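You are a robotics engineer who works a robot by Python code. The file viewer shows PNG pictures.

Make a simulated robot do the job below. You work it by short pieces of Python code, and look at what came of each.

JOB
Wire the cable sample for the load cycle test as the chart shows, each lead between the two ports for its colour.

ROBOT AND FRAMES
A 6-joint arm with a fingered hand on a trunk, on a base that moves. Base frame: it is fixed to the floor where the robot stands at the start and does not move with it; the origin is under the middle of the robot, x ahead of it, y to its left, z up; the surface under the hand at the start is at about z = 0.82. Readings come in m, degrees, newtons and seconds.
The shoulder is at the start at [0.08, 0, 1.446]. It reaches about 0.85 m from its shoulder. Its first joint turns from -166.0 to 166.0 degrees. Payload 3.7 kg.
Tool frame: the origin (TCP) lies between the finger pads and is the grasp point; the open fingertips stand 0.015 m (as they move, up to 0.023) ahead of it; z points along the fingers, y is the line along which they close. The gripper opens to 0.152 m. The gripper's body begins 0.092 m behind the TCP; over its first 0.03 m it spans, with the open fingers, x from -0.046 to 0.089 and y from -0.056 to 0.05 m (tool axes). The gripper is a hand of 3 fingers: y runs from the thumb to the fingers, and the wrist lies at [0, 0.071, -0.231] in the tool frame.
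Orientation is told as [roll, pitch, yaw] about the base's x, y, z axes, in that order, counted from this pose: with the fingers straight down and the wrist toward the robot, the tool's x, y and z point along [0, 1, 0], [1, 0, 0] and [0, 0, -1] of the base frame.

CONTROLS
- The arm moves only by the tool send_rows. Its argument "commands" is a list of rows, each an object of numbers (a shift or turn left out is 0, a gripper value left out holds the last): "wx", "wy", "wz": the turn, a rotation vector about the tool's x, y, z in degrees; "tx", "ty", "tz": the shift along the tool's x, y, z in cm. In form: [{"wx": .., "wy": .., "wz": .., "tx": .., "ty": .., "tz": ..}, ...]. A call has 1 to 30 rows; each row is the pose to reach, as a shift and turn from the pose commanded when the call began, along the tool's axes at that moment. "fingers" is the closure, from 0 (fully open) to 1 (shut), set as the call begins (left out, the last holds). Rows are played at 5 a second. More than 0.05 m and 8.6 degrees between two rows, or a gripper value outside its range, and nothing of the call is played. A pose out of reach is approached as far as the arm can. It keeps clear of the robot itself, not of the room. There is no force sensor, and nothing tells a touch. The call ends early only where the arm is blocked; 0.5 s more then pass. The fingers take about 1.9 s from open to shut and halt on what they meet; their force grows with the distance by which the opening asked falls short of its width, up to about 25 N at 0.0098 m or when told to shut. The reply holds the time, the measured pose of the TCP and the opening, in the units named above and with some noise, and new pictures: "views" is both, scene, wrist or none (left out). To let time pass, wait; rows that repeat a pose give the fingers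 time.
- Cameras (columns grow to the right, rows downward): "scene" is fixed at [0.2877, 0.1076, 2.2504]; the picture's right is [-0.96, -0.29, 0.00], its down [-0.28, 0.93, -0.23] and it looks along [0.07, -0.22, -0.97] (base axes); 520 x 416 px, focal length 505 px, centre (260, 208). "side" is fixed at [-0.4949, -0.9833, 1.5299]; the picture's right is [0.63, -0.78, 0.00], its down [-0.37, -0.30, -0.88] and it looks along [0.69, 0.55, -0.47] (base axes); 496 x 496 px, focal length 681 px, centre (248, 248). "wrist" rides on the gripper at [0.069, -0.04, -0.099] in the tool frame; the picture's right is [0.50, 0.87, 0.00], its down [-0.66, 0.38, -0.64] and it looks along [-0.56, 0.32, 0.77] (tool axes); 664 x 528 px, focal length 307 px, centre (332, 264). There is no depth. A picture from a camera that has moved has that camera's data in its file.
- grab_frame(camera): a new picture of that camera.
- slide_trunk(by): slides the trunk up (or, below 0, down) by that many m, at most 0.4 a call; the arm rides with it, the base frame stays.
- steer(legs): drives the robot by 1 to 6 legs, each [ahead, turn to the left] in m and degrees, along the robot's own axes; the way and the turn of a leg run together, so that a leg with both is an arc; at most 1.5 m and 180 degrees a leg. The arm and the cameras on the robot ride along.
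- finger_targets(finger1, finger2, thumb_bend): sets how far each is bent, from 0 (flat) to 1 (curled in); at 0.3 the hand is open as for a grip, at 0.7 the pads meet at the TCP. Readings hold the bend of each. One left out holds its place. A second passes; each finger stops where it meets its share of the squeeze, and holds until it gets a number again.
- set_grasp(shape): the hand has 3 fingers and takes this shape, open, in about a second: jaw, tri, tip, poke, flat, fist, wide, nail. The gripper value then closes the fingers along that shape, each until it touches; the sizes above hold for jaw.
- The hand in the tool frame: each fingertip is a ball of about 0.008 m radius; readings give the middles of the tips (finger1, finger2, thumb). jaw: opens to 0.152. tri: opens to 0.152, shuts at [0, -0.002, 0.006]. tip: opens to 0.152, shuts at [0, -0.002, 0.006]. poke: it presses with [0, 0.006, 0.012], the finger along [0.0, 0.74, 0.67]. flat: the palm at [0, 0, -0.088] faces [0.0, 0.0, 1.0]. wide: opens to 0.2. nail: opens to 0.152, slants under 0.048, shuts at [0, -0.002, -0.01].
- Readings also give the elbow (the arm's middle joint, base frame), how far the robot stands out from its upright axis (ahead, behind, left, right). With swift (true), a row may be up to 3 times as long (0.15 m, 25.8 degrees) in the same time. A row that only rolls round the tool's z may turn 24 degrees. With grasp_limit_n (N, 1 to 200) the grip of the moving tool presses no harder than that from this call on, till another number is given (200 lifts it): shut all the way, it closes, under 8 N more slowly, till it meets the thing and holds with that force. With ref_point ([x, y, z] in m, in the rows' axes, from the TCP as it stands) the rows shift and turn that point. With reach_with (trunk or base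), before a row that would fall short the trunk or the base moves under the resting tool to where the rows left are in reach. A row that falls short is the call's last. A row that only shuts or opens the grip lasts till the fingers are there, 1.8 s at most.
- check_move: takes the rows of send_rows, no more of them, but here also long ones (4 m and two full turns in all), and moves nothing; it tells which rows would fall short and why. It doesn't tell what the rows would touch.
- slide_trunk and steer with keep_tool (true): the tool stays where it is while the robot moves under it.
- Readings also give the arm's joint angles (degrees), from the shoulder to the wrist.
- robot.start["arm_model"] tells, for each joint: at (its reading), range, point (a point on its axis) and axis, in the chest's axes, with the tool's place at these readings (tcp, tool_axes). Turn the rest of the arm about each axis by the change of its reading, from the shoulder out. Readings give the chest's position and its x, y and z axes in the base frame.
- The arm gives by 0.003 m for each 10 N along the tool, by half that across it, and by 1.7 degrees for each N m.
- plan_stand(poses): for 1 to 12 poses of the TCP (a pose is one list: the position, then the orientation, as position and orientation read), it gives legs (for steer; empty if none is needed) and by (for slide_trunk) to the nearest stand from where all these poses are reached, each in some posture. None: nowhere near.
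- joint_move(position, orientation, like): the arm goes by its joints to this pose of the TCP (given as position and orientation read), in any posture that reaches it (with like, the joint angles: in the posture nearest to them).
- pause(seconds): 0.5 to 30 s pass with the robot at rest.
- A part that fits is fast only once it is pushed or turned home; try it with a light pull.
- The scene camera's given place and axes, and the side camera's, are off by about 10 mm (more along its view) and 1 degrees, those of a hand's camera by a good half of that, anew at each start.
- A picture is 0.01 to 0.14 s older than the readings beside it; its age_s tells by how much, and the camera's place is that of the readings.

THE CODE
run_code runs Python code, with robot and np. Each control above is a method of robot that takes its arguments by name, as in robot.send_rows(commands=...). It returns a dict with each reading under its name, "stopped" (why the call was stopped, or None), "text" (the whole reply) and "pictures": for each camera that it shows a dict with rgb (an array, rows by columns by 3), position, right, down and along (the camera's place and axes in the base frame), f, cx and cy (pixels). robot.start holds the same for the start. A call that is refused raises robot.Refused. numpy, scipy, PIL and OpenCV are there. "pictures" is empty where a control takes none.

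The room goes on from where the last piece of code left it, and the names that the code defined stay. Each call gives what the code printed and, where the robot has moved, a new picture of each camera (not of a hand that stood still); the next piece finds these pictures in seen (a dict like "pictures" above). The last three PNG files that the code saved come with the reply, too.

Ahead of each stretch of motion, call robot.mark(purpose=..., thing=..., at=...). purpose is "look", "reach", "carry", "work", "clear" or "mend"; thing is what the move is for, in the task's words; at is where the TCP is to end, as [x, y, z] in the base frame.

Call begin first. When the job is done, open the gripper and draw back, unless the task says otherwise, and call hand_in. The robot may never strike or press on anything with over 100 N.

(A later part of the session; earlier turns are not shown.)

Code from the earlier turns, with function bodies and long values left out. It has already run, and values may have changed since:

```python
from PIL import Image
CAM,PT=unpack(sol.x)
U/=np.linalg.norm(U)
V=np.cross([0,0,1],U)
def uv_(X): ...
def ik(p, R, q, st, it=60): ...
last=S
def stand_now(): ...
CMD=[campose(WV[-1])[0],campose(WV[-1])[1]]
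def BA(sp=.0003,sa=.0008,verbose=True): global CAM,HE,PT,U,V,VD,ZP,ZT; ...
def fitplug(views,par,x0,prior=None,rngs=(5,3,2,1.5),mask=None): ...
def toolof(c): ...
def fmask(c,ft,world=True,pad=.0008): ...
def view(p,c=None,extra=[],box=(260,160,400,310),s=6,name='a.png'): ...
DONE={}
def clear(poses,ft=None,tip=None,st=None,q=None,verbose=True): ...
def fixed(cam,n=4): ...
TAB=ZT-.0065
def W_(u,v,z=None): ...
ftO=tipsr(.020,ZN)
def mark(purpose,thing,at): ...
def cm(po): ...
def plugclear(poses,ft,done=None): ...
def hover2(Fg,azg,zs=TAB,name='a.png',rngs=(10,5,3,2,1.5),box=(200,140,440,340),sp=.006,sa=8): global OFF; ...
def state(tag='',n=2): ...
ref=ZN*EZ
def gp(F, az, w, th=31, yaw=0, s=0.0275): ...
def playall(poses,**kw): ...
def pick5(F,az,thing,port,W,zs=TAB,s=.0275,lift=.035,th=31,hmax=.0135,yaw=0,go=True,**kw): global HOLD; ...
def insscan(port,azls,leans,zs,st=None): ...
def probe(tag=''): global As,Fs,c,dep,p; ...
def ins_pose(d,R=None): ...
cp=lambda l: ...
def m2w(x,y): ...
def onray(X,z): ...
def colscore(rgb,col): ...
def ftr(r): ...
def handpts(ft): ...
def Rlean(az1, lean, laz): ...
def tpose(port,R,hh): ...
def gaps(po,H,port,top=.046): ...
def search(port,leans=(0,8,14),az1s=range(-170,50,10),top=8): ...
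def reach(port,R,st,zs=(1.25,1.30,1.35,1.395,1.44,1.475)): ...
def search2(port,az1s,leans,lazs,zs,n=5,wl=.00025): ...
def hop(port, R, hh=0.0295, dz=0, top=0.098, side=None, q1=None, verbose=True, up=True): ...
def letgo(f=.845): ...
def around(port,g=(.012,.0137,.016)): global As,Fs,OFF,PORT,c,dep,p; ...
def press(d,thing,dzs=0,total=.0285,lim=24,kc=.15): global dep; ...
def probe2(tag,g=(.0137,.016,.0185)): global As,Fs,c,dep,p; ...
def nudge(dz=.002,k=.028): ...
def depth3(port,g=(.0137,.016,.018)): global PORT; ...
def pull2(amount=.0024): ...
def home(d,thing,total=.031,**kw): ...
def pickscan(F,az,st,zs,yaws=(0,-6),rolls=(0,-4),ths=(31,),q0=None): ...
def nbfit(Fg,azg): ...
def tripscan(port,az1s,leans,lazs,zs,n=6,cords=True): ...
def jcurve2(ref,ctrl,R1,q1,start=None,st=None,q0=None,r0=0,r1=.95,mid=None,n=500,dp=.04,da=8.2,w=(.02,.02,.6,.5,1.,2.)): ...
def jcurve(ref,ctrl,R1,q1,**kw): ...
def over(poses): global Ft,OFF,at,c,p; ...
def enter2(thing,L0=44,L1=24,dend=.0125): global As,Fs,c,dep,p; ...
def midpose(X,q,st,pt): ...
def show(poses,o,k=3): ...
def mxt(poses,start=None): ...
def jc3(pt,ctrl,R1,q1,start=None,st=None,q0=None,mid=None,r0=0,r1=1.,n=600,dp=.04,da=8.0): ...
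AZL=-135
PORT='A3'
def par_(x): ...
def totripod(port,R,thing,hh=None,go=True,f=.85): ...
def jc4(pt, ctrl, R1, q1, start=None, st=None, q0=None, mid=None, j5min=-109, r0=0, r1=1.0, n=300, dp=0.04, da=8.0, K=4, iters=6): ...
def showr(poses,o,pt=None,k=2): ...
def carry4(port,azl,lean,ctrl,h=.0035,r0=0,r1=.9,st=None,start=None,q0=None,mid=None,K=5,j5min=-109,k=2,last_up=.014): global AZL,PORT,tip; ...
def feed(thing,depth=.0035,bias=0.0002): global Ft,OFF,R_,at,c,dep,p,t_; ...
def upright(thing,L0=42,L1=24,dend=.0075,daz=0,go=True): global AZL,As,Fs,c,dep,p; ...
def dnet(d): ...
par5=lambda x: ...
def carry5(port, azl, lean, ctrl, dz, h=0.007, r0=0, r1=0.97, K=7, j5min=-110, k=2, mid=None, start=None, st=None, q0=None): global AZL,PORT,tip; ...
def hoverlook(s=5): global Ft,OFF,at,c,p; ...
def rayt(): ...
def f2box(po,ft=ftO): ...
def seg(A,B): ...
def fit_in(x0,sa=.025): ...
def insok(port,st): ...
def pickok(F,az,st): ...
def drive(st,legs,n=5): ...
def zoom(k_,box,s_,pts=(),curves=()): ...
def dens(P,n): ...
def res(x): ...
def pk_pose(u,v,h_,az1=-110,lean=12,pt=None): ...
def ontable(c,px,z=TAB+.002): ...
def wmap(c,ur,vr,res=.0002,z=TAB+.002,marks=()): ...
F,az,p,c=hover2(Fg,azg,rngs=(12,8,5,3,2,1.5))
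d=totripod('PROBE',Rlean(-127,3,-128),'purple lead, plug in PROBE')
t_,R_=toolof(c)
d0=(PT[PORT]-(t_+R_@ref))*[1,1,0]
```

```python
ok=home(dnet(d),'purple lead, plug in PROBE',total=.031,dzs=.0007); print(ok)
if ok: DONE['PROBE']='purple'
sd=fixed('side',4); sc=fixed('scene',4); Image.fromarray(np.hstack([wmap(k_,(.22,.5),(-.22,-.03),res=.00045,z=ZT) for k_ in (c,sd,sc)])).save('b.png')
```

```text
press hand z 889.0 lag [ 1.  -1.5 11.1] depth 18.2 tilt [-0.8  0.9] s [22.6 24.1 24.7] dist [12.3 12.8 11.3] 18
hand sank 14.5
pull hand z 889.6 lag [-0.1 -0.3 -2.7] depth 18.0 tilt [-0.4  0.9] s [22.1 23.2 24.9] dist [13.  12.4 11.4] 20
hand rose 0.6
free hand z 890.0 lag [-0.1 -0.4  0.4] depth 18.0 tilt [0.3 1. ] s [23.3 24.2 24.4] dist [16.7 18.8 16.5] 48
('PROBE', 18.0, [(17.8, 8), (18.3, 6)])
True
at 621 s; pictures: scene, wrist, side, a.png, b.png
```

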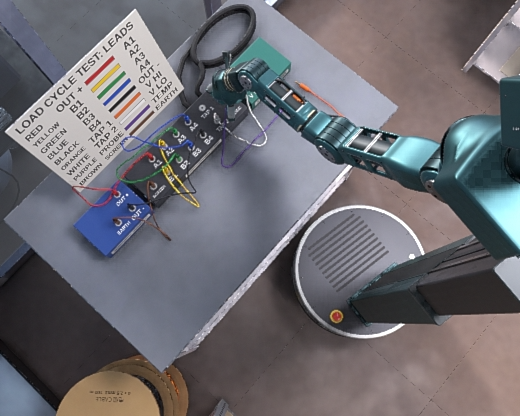

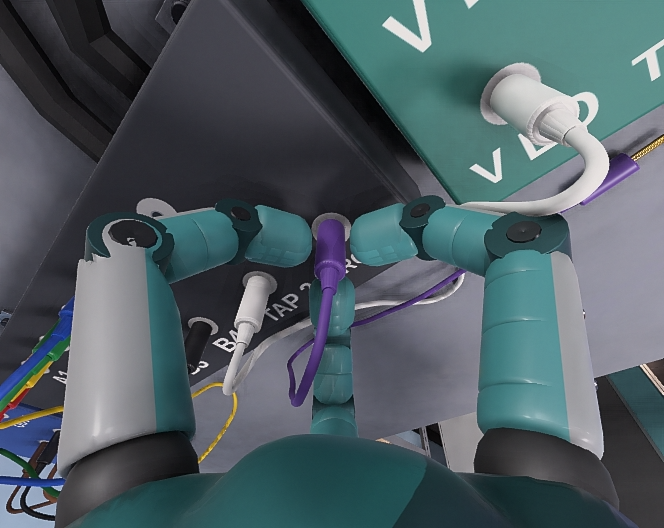

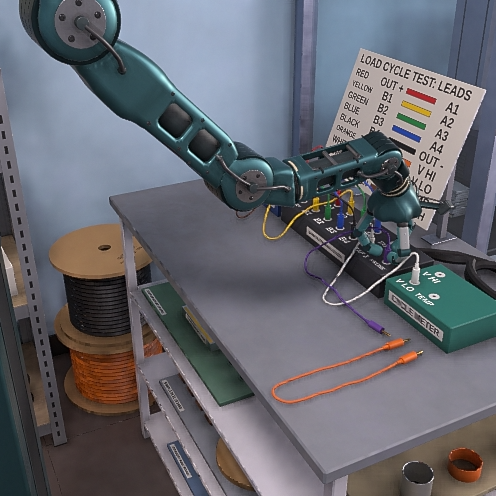

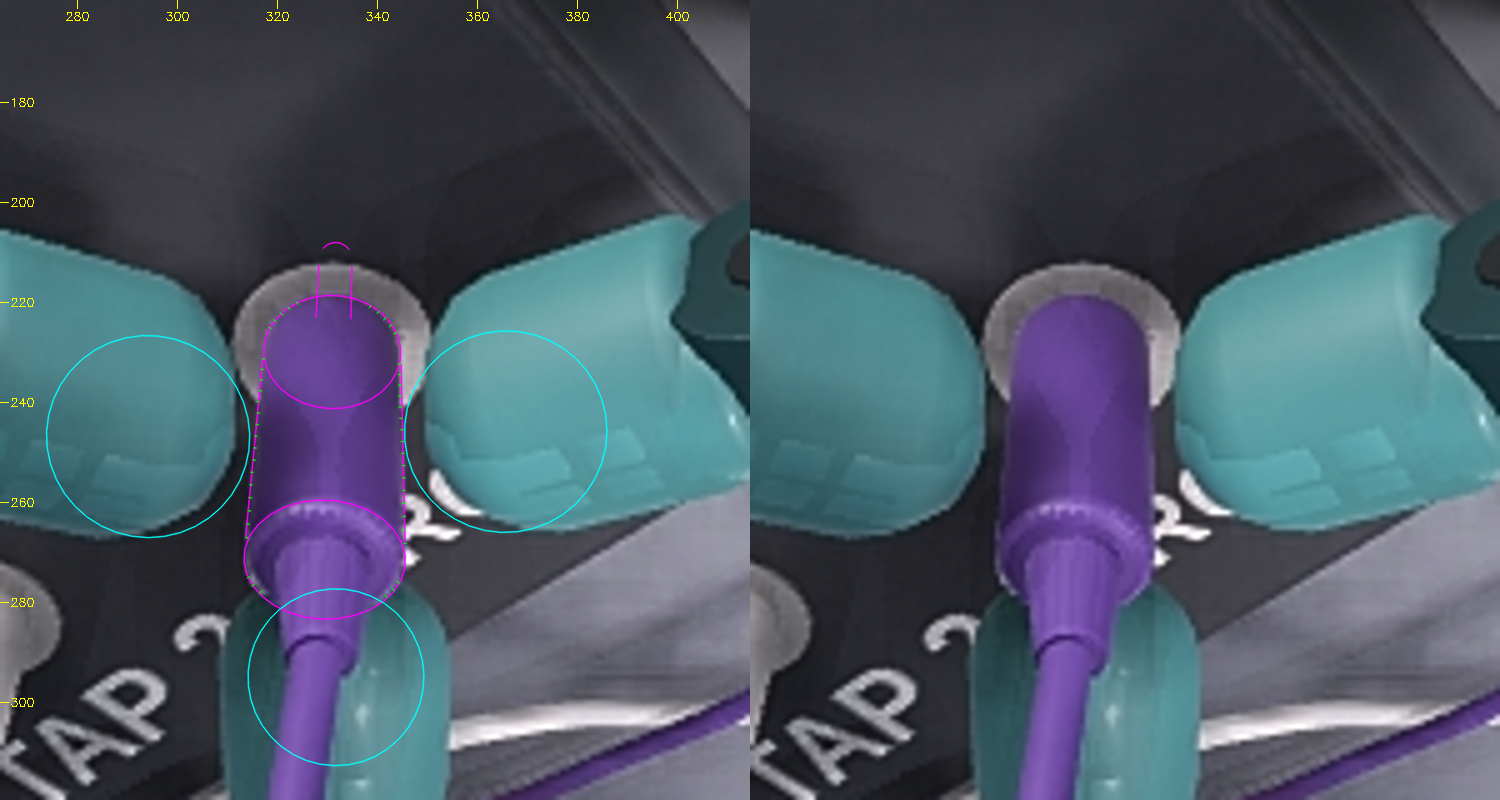

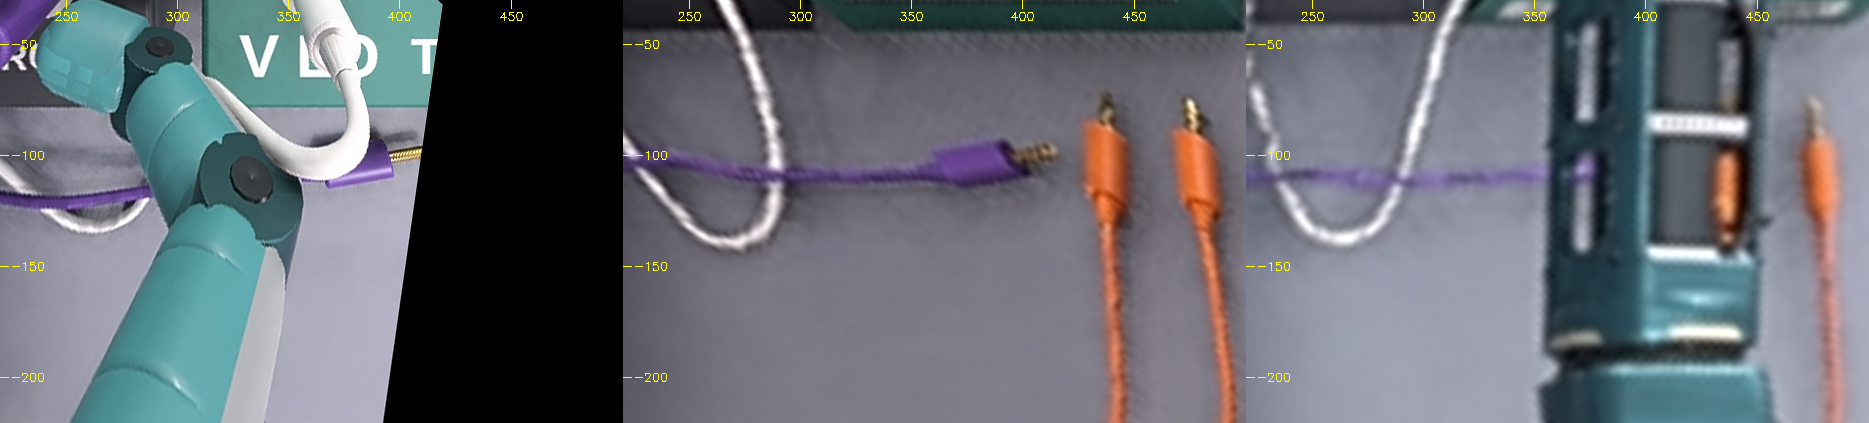

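```python
Fg=W_(.396,-.102,ZT); azg=-104.; OFF=np.array([.0008,.001,.002]); st=stand_now()
pickscan(Fg,azg,st,(1.33,1.36,st[3]),yaws=(0,),rolls=(0,),q0=np.array([0,20,80,10,-70,100.]))
for yaw in (0,-4): clear([gp(Fg,azg,(10.5,0,0),yaw=yaw)],ft=ftO,q=np.array([0,20,80,10,-70,100.]))
insscan('TEMP',(-125,-130,-135,-140,-145,-150),(42,),(1.30,1.35,st[3]))
g=cm(gp(Fg,azg,(35,-5,0,0),yaw=-2)); t0=CMD[0]+CMD[1]@ref; t1=g[0]+g[1]@ref; q1=ik(*g,np.array([0,20,80,10,-70,100.]),st)[0]
ctrl=[t0+[0,0,.04],t0+[0,0,.076]-V*.012+U*.006,W_(.325,-.085,.97),t1+[0,0,.05]-V*.022+U*.012,t1]
poses=jc4(ref,ctrl,g[1],q1,r0=.22,r1=.92,da=8.0,K=5,iters=12,dp=.035)
o,b=clear(poses,ft=ftO); print(mxt(poses)); showr(poses,o,k=1)
```

```text
0 0 31 ['90/44', '85/51', '78/57'] [-10.  14.  79.  -1. -58. 129.]
rows 1 ik err 0.0 margin 42.8 at 0 maxdq 0 | [('f2', 'table', -1, 0), ('f3', 'table', -1, 0), ('f3', 'box', 9, 0), ('f1', 'table', 16, 0), ('cam', 'plug VLO', 19, 0), ('palm', 'box', 42, 0), ('f3', 'plug VLO', 48, 0)]
rows 1 ik err 0.0 margin 37.2 at 0 maxdq 0 | [('f2', 'table', -1, 0), ('f3', 'table', -1, 0), ('f3', 'box', 6, 0), ('f1', 'table', 16, 0), ('cam', 'plug VLO', 18, 0), ('palm', 'box', 39, 0), ('f3', 'plug VLO', 44, 0)]
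1.3 42 -125: ok j3 43 j6 146 pl 29 f2 ch 202 | -130: ok j3 52 j6 152 pl 28 f2 ch 204 | -135: ok j3 59 j6 158 pl 26 f2 ch 207 | -140: ok j3 66 j6 163 pl 24 f2 ch 210 | -145: ok j3 71 j6 169 pl 21 f2 ch 213 | -150: ok j3 76 j6 175 pl 18 f2 ch 214
1.35 42 -125: XX j3 15 j6 138 pl 29 f2 ch 202 | -130: ok j3 35 j6 144 pl 28 f2 ch 204 | -135: ok j3 46 j6 150 pl 26 f2 ch 207 | -140: ok j3 54 j6 157 pl 24 f2 ch 210 | -145: ok j3 60 j6 163 pl 21 f2 ch 213 | -150: ok j3 66 j6 170 pl 18 f2 ch 214
1.387 42 -125: XX j3 25 j6 128 pl 29 f2 ch 202 | -130: XX j3 15 j6 136 pl 28 f2 ch 204 | -135: ok j3 28 j6 143 pl 26 f2 ch 207 | -140: ok j3 41 j6 150 pl 24 f2 ch 210 | -145: ok j3 49 j6 157 pl 21 f2 ch 213 | -150: ok j3 56 j6 165 pl 18 f2 ch 214
rows 10 ik err 0.0 margin 9.5 at 1 maxdq 8.3 | [('f3', 'plug PROBE', 5, 0), ('f2', 'plug PROBE', 6, 0), ('f1', 'plug PROBE', 8, 0), ('f3', 'box', 12, 9), ('f2', 'table', 22, 9), ('f3', 'table', 22, 9), ('f1', 'plug VLO', 24, 0)]
(np.float64(7.67), np.float64(0.034))
[ 0.267 -0.001] 0.915 [-12.  35.  64.  15. -60. 161.] tilt 3.0
[ 0.27  -0.007] 0.948 [-11.  34.  73.  15. -68. 163.] tilt 3.0
[ 0.28  -0.022] 0.965 [-12.  32.  80.  11. -74. 160.] tilt 3.0
[ 0.296 -0.043] 0.97 [-13.  29.  88.   7. -79. 155.] tilt 9.0
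[ 0.317 -0.068] 0.964 [-13.  24.  94.   5. -81. 149.] tilt 15.0
[ 0.339 -0.09 ] 0.952 [-12.  20.  98.   3. -81. 143.] tilt 20.0
[ 0.36  -0.108] 0.933 [-11.  16.  99.   2. -79. 137.] tilt 25.0
[ 0.377 -0.119] 0.907 [-10.  13.  97.  -0. -74. 133.] tilt 29.0
[ 0.382 -0.116] 0.874 [-10.  12.  90.  -1. -67. 131.] tilt 31.0
[ 0.379 -0.111] 0.858 [-10.  13.  85.  -2. -64. 131.] tilt 31.0
at 621 s; pictures: none, as the robot has not moved
```

```python
g=cm(gp(Fg,azg,(35,-5,0,0),yaw=1)); t1=g[0]+g[1]@ref
ctrl=[t0+[0,0,.04],t0+[0,0,.076]-V*.012+U*.006,W_(.325,-.085,.97),t1+[0,0,.05]-V*.022+U*.012,t1]
poses=jc4(ref,ctrl,g[1],q1,r0=.22,r1=.92,da=8.0,K=5,iters=12,dp=.035); o,b=clear(poses,ft=ftO); assert o[:,7].min()>2.5 and mxt(poses)[0]<8.55
mark('reach','purple lead, second plug',poses[-1][0]); playall(poses)
F,az,p,c=hover2(Fg,azg,rngs=(16,12,8,5,3,2,1.5))
x0=np.r_[F,az,0.]; x,s5,E5=fitplug([c],par5,x0,prior=lambda x:(x-x0)/[.004,.004,.003,6,6],mask=fmask(c,last['fingertips'],pad=.0003),rngs=(3,2,1.5)); print('wrist 5dof',uv_(x[:3]),x[2]-TAB,x[3:],np.abs(s5.fun).mean())
```

```text
rows 10 ik err 0.0 margin 9.5 at 1 maxdq 8.4 | [('f3', 'plug PROBE', 5, 0), ('f2', 'plug PROBE', 6, 0), ('f1', 'plug PROBE', 8, 0), ('f3', 'box', 15, 9), ('f2', 'table', 22, 9), ('f3', 'table', 22, 9), ('f1', 'plug VLO', 24, 0)]
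hover err [0.1 0.1 1.6] [-0.06  0.01  0.19] h [49.6 34.1 33.9] r [20.  20.4 20.4] z [-10.  -10.4 -10. ] 0
plug [ 0.4154 -0.5338  0.8268] [ 0.3941 -0.1002] -104.4 n 51 good 49 moved [2.4 1.  0. ]
wrist 5dof [ 0.3945 -0.1006] 0.005574487213726886 [-103.8915    1.0159] 0.4386552724636852
at 623 s; pictures: scene, wrist, side, a.png
```

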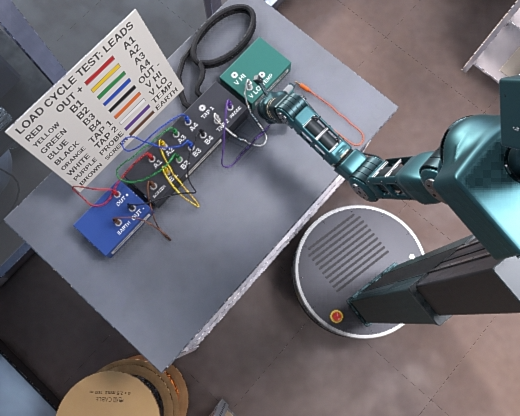

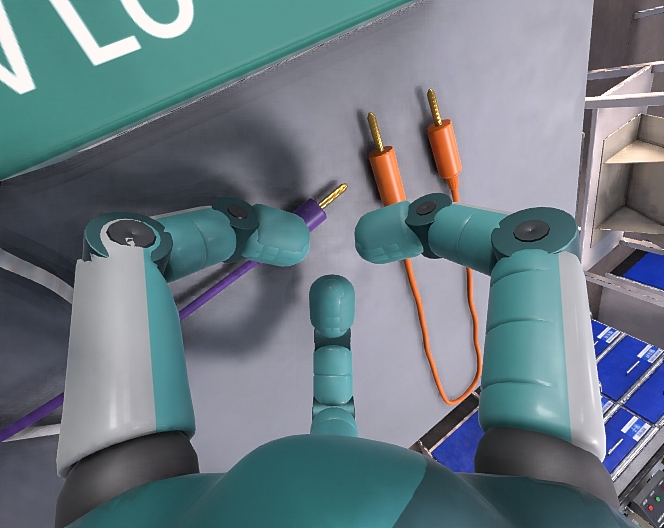

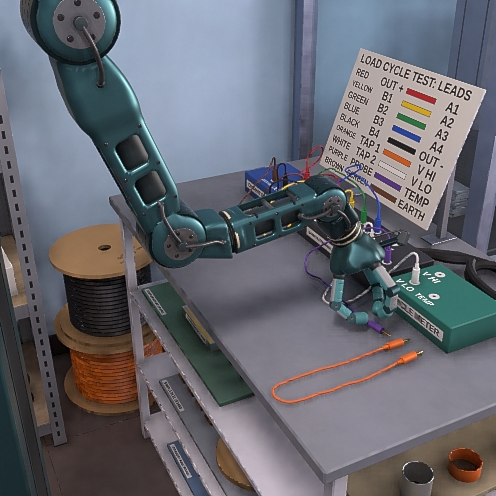

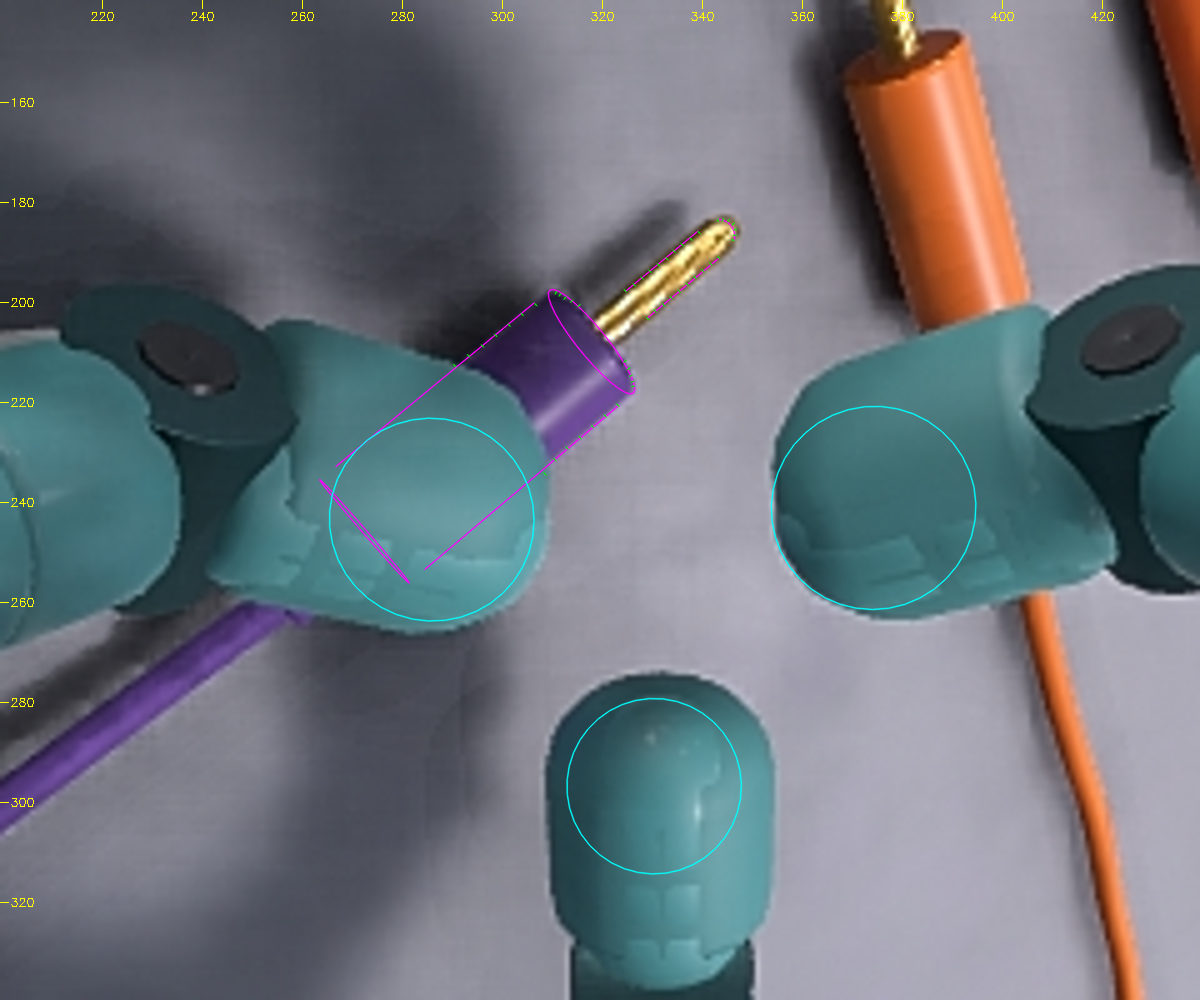

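```python
W=[(23,-2,0,0),(15.5,-.5,0),(10.3,0,0)]
Ft,at=pick5(F,az,'purple lead, second plug','TEMP',W,lift=.03,s=.027)
```

```text
rows 3 ik err 0.0 margin 42.0 at 2 maxdq 2.1 | [('f3', 'table', -3, 2), ('f2', 'table', -3, 2), ('f3', 'box', 6, 2), ('f1', 'table', 14, 2), ('cam', 'plug VLO', 16, 2), ('palm', 'box', 39, 2), ('f3', 'plug VLO', 46, 2)]
down err [-0.9 -0.1  2.3] [-0.03  0.15  0.1 ] h [26.  10.6 10.3] r [20.  20.4 20.4] z [-10.  -10.4 -10. ] 0
down phi 58.9 yaw 0.0 s 28.3 d 4.2 lat 0.3 57
shift 0.8 -0.3
shut err [0.6 0.9 3.4] [0.1  0.14 0.04] h [22.9 10.5 11.8] r [12.2 15.7 14.8] z [-12.1  -9.4 -10.9] 0
shut phi 59.1 yaw -0.8 s 26.4 d 4.9 lat 0.3
lift err [-0.   0.1  1.2] [ 0.02 -0.12  0.13] h [49.2 38.2 39.2] r [12.9 15.7 13.3] z [ -9.9  -9.4 -10.2] 0
hand F [11.5 -0.1  9.8] tip [26.5 -0.6 21. ] n 50 good 49
lift phi 53.3 yaw -1.6 s 26.8 d 4.5 lat -0.5
at 626 s; pictures: scene, wrist, side, a.png
```

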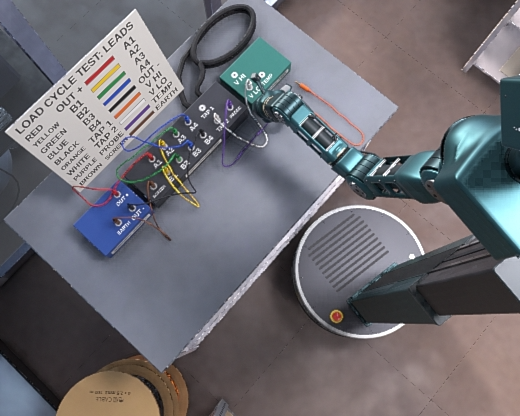

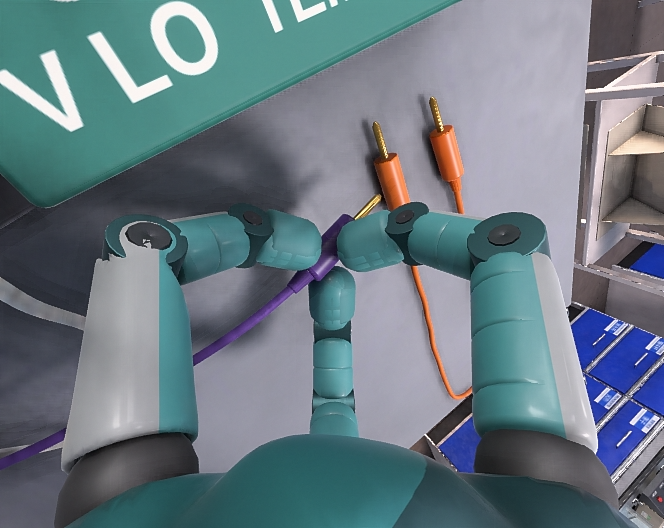

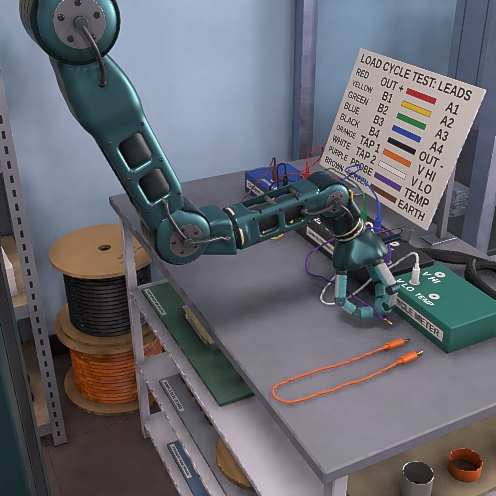

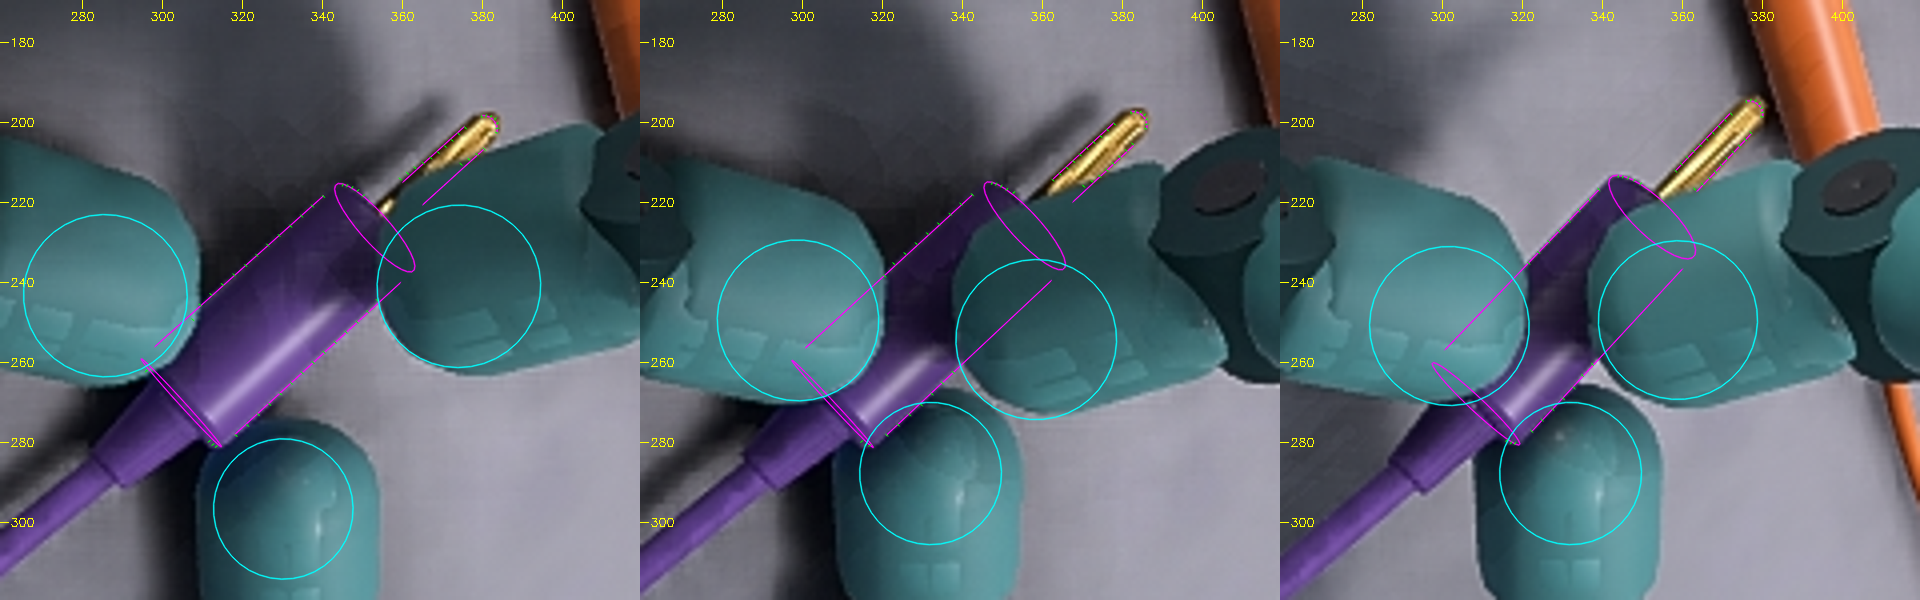

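```python
OFF=np.array([.0005,.001,.002])
poses,o=carry4('TEMP',-141,42,[W_(.418,-.103,.895),W_(.422,-.08,.94),W_(.412,-.025,.935)],r0=0,r1=.92,K=7,h=.005,j5min=-110)
assert o[:,7].min()>2.5 and mxt(poses)[0]<8.55 and plugclear(poses,np.array(last['fingertips']))[0]>8
mark('carry','purple lead, second plug to TEMP',poses[-1][0]); over(poses)
```

```text
rows 12 ik err 0.0 margin 24.4 at 7 maxdq 8.1 | [('tip', 'box', 3, 11), ('f1', 'box', 15, 11), ('f3', 'box', 22, 0), ('f2', 'plug VLO', 29, 11), ('f2', 'box', 41, 11), ('f3', 'plug VLO', 44, 11), ('tip', 'table', 46, 0)]
(np.float64(7.78), np.float64(0.033)) (28, 'f2', 'VLO', 11)
[ 0.416 -0.098] 0.867 plug az -104.0 el -9.0 [ -9.  15.  89.   3. -70. 130.]
[ 0.419 -0.089] 0.914 plug az -109.0 el -24.0 [ -1.  21.  95.  16. -82. 135.]
[ 0.419 -0.067] 0.933 plug az -114.0 el -38.0 [  5.  27.  89.  28. -83. 142.]
[ 0.415 -0.041] 0.932 plug az -121.0 el -51.0 [ 10.  32.  79.  38. -77. 147.]
[ 0.41  -0.018] 0.916 plug az -129.0 el -65.0 [ 14.  34.  67.  49. -66. 148.]
[ 0.407 -0.003] 0.892 plug az -142.0 el -78.0 [ 17.  35.  52.  64. -56. 142.]
over err [0.8 0.1 1.7] [ 0.08  0.27 -0.17] h [ 92.6 106.3 105.6] r [12.9 15.7 13.3] z [ -9.9  -9.4 -10.2] 3
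hand F [11.7 -0.1  9.3] tip [26.9 -0.6 20.2] n 51 good 43
tip-hole mm [-0.5 -1.4  5. ] axis [-0.179 -0.121 -0.976] [('VHI', 60), ('VLO', 18), ('TEMP', 56)] [0.2 0.3 0.3]
phi 54.3 yaw -1.7 s 26.6 d 4.4 lat -0.5
at 629 s; pictures: scene, wrist, side, a.png
```

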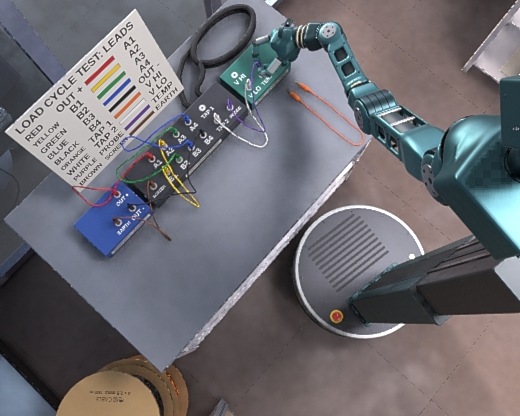

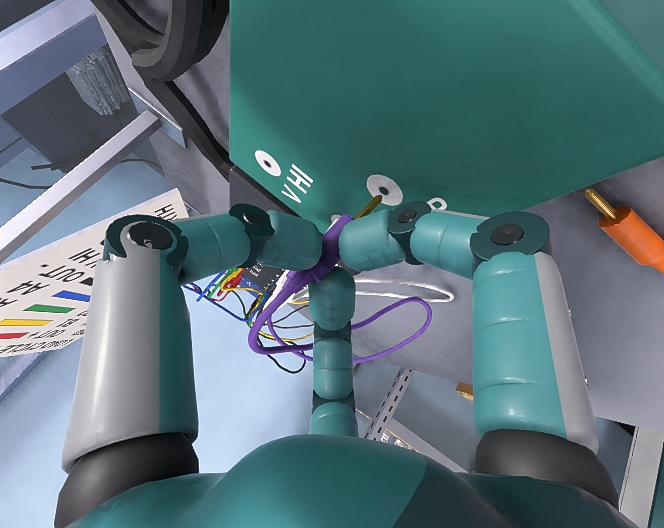

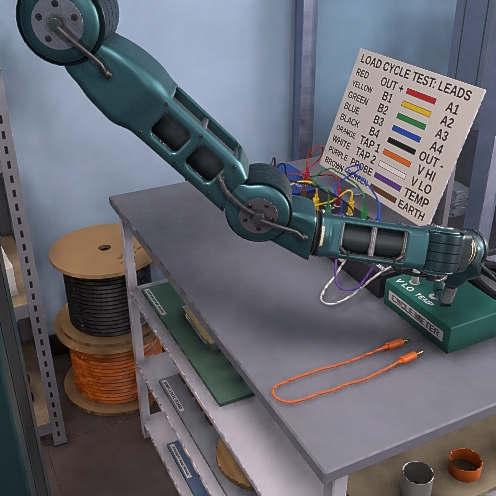

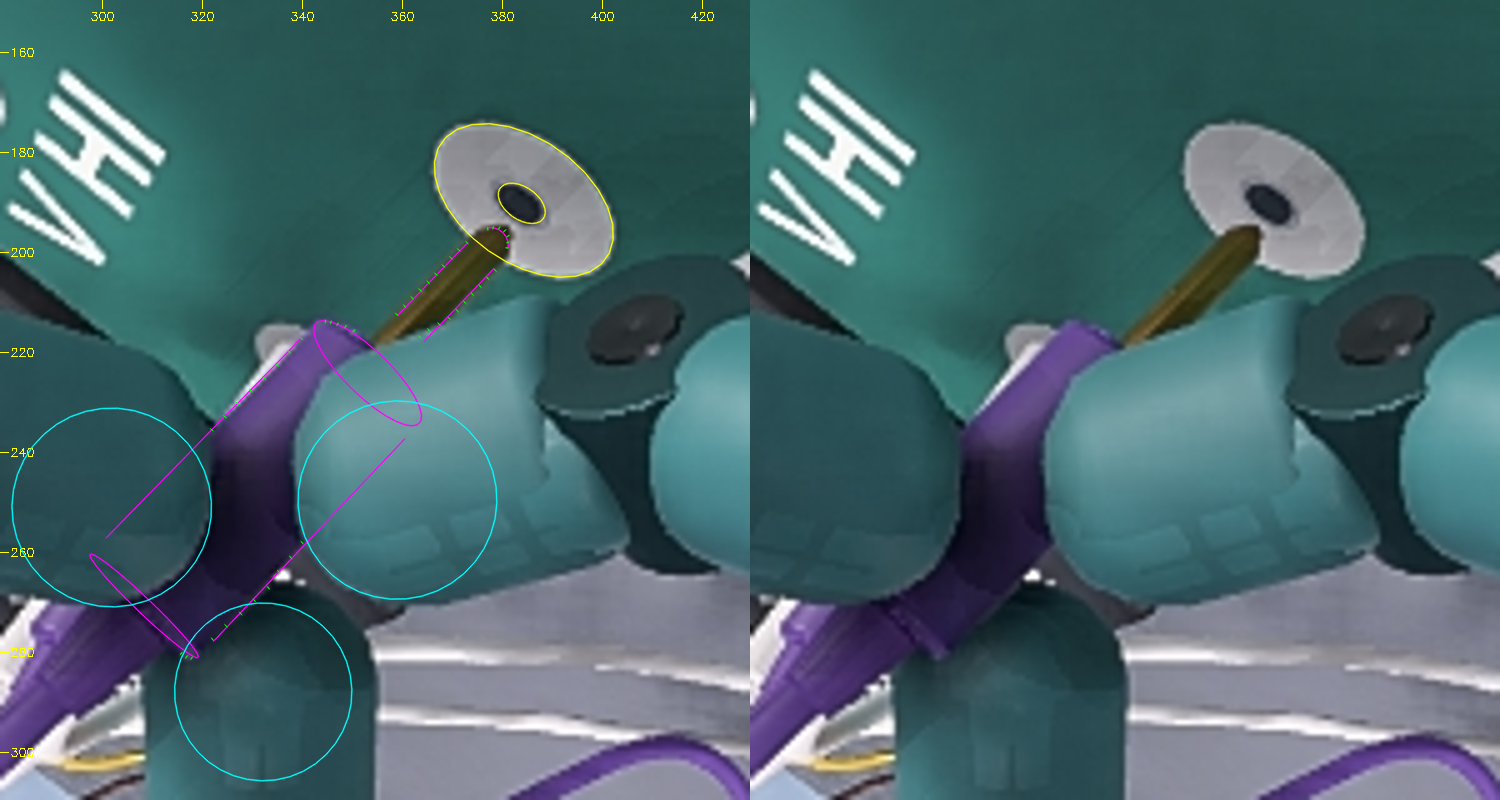

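```python
feed('purple lead, second plug into TEMP')
```

```text
fed err [0.1 1.  2.4] [ 0.13  0.22 -0.21] h [85.3 98.5 97.8] r [12.8 15.7 13.3] z [-10.6  -9.4 -10.2] 3
expected tip [-1.   0.7 -2.8]
depth 2.4 axis [-0.153 -0.123 -0.981] off [ 0. -0.] 43
phi 53.2 yaw -2.6 s 26.3 d 3.4 lat -1.0 slid 0.4
at 631 s; pictures: scene, wrist, side, a.png
```

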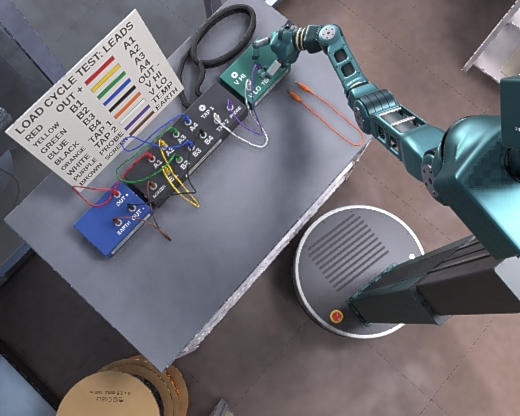

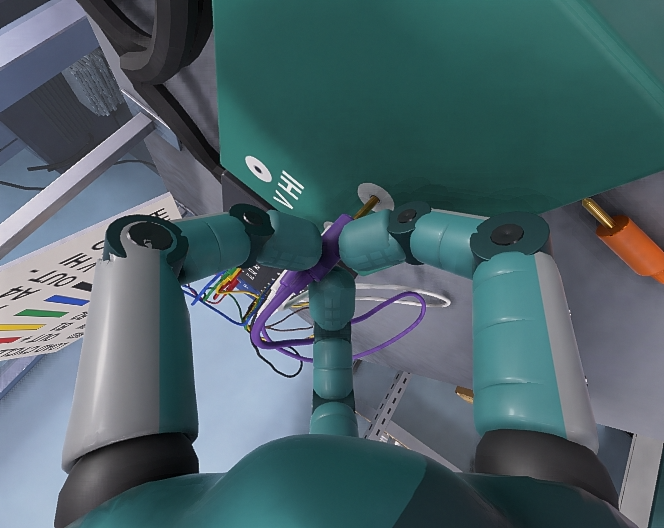

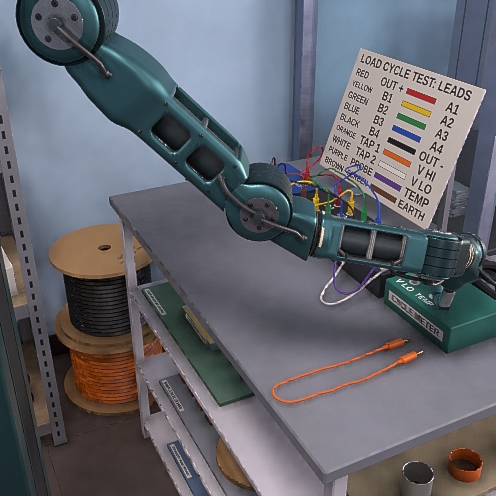

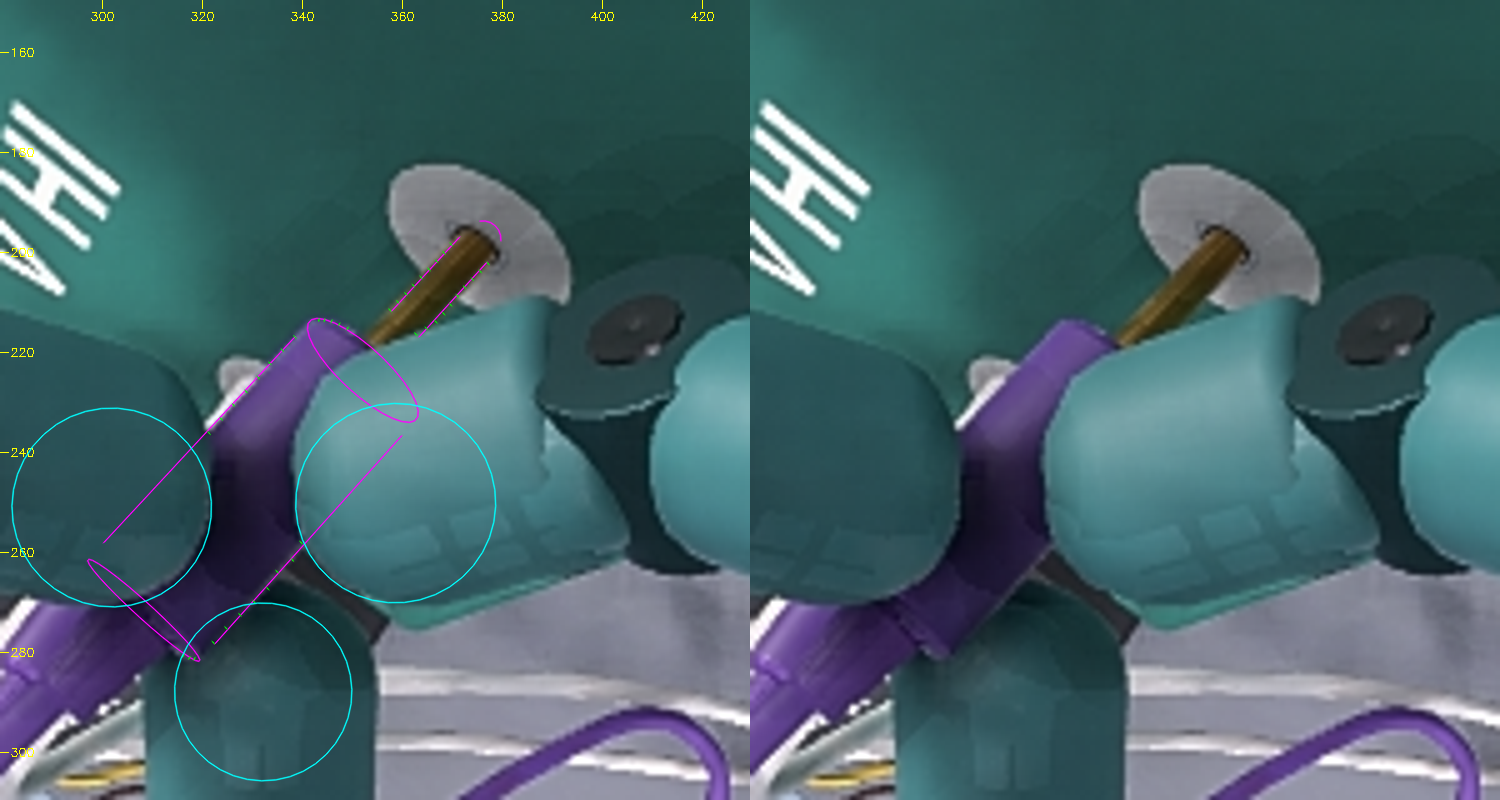

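```python
import inspect
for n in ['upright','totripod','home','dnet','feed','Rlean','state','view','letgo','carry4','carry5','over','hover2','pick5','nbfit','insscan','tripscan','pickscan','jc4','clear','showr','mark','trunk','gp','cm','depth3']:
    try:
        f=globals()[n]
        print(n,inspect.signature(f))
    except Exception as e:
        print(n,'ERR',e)
print(PORT,AZL,DONE)
print(state())
```

```text
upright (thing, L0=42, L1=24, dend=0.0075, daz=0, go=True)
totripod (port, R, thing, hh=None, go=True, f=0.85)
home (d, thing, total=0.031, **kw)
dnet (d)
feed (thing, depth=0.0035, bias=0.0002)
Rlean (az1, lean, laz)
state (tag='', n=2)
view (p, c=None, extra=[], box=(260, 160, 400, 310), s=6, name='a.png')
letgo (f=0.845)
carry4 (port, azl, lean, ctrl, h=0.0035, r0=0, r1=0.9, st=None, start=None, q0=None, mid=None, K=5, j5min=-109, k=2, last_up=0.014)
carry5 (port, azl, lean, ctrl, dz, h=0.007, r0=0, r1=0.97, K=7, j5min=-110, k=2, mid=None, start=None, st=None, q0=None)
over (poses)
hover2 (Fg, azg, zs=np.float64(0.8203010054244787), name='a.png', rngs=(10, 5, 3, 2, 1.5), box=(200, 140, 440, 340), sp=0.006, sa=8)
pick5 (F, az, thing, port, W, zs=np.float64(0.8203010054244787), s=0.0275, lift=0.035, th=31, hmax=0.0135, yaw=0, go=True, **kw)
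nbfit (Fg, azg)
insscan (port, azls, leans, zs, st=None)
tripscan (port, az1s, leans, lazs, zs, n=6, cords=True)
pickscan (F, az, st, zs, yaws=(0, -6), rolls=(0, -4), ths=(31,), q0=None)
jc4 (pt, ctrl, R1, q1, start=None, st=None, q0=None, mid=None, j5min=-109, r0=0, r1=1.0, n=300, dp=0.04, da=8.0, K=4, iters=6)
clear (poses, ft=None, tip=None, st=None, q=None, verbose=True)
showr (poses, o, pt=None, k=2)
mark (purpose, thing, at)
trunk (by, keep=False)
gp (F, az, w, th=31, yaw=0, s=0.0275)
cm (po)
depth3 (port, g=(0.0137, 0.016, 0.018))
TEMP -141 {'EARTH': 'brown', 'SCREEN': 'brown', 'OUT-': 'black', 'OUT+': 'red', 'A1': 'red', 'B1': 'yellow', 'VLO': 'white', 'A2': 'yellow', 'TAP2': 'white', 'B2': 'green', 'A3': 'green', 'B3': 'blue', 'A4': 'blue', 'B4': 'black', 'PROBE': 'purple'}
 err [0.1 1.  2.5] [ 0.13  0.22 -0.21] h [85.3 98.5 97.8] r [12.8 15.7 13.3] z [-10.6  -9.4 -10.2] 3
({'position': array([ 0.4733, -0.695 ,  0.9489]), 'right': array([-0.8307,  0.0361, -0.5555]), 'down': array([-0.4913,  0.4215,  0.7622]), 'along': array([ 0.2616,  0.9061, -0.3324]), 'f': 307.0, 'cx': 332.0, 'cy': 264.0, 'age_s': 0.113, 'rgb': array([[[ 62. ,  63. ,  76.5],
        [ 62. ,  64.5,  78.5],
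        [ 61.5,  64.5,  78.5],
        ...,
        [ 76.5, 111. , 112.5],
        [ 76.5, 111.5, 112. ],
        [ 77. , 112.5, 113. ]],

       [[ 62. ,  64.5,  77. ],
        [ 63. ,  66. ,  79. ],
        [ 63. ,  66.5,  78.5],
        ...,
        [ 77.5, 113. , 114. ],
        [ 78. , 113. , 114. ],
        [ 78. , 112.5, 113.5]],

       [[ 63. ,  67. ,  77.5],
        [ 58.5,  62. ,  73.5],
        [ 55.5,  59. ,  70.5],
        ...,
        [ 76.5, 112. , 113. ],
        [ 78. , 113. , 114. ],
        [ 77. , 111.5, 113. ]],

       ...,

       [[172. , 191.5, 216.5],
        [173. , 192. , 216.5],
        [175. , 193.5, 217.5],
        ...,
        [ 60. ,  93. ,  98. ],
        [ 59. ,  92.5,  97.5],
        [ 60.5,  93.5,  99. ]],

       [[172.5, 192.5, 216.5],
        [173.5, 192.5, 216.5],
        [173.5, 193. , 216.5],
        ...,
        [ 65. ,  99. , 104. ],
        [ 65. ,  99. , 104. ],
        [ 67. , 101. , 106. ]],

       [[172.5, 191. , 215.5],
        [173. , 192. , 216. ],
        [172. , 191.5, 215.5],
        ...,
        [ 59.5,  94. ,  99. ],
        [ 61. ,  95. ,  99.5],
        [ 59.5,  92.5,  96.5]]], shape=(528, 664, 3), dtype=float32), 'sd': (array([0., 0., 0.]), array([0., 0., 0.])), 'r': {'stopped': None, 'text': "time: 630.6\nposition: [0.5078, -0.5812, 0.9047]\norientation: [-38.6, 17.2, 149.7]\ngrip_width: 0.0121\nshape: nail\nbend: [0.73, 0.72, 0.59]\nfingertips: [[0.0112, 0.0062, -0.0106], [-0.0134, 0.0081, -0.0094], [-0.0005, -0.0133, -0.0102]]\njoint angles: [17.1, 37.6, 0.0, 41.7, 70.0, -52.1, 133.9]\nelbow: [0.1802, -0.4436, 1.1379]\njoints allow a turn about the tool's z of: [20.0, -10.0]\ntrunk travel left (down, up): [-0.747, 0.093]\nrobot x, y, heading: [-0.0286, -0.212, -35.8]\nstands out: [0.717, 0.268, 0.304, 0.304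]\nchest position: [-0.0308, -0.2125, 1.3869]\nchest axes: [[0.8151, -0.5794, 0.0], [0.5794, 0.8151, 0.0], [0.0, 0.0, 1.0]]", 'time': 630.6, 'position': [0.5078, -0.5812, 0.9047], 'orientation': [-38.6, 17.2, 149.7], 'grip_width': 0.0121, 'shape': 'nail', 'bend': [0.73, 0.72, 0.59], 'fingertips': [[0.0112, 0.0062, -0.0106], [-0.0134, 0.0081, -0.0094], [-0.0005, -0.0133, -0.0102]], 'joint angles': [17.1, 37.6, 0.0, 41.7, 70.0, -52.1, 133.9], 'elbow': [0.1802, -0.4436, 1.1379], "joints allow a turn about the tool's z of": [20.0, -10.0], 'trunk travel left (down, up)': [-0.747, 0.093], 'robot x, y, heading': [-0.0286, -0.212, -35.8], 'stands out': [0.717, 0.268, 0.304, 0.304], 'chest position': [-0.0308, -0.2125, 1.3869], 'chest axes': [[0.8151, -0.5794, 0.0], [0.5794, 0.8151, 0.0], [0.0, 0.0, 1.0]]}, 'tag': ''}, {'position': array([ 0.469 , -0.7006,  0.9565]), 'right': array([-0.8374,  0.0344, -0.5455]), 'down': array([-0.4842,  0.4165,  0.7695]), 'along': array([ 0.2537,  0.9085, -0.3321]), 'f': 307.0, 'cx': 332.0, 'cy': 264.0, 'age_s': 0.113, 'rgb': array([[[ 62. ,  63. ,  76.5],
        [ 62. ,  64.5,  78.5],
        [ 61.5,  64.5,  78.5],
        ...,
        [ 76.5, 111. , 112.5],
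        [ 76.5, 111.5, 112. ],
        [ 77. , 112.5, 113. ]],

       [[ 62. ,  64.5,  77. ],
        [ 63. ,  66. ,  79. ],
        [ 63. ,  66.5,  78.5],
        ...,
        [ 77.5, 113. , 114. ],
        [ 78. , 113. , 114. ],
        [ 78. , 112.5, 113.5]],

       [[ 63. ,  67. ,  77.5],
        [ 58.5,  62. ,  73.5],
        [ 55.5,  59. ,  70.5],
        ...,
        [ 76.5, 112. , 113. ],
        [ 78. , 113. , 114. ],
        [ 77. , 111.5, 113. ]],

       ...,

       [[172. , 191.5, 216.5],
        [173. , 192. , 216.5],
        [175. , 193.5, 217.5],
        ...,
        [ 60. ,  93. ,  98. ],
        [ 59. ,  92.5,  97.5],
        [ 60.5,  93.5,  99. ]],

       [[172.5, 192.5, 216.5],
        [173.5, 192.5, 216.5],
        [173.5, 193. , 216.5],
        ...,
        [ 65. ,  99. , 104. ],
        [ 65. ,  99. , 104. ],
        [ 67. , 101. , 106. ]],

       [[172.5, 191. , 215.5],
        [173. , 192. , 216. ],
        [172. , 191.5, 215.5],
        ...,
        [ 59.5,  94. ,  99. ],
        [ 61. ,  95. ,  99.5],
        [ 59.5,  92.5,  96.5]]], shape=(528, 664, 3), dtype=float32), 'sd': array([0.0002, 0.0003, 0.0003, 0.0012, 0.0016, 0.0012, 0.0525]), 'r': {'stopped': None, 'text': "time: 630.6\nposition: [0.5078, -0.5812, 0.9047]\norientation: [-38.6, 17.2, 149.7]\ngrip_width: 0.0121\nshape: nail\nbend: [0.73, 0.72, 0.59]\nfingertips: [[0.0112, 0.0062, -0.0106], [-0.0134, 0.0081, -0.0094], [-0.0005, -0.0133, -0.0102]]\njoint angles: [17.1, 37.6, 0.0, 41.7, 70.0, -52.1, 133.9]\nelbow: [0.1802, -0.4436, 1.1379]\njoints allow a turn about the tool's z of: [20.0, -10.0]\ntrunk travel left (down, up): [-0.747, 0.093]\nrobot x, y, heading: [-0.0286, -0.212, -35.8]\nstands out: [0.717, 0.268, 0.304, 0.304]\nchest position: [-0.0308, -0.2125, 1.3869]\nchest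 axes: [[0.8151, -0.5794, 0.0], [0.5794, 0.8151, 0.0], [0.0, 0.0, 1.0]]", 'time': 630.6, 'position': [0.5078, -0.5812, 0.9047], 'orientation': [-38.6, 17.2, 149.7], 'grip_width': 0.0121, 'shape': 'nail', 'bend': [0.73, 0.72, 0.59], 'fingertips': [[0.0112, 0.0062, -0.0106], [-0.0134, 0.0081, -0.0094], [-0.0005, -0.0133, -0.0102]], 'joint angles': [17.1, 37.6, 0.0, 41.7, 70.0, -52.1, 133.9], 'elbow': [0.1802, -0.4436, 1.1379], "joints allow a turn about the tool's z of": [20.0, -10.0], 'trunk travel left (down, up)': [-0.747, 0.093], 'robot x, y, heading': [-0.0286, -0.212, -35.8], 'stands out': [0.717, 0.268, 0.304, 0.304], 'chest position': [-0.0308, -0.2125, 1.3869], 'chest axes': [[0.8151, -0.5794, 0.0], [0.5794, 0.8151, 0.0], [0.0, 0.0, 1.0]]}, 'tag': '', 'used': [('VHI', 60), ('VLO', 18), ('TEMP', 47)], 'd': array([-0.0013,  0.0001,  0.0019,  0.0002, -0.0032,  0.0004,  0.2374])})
at 631 s; pictures: none, as the robot has not moved
```

```python
thing='purple lead, second plug into TEMP'
for daz in (0,3,5):
    print('daz',daz)
    _=upright(thing,L0=42,daz=daz,go=False)
p,c=state()
view(p,c)
```

```text
daz 0
rows 6 ik err 0.0 margin 12.1 at 5 maxdq 7.4 | [('f1', 'box', 6, 0), ('f2', 'plug VLO', 25, 5), ('f3', 'box', 28, 5), ('f2', 'box', 29, 5), ('f3', 'plug VLO', 43, 0), ('f1', 'plug VLO', 50, 0), ('f1', 'table', 62, 0)]
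(26, 'f2', 'VLO', 0) (np.float64(4.37), np.float64(0.004)) [137. 139. 144. 149. 155. 160.]
daz 3
rows 6 ik err 0.0 margin 16.4 at 5 maxdq 6.9 | [('f1', 'box', 6, 0), ('f2', 'plug VLO', 26, 0), ('f3', 'box', 28, 5), ('f2', 'box', 29, 5), ('f3', 'plug VLO', 43, 0), ('f1', 'plug VLO', 50, 0), ('f1', 'table', 62, 0)]
(26, 'f2', 'VLO', 0) (np.float64(4.25), np.float64(0.004)) [136. 138. 142. 146. 151. 156.]
daz 5
rows 6 ik err 0.0 margin 19.2 at 5 maxdq 6.6 | [('f1', 'box', 6, 0), ('f2', 'plug VLO', 26, 0), ('f3', 'box', 28, 5), ('f2', 'box', 29, 5), ('f3', 'plug VLO', 43, 0), ('f1', 'plug VLO', 50, 0), ('f1', 'table', 62, 0)]
(26, 'f2', 'VLO', 0) (np.float64(4.19), np.float64(0.004)) [135. 137. 140. 144. 149. 153.]
 err [0.1 1.  2.4] [ 0.13  0.22 -0.21] h [85.3 98.5 97.8] r [12.8 15.7 13.3] z [-10.6  -9.4 -10.2] 3
at 631 s; pictures: a.png
```

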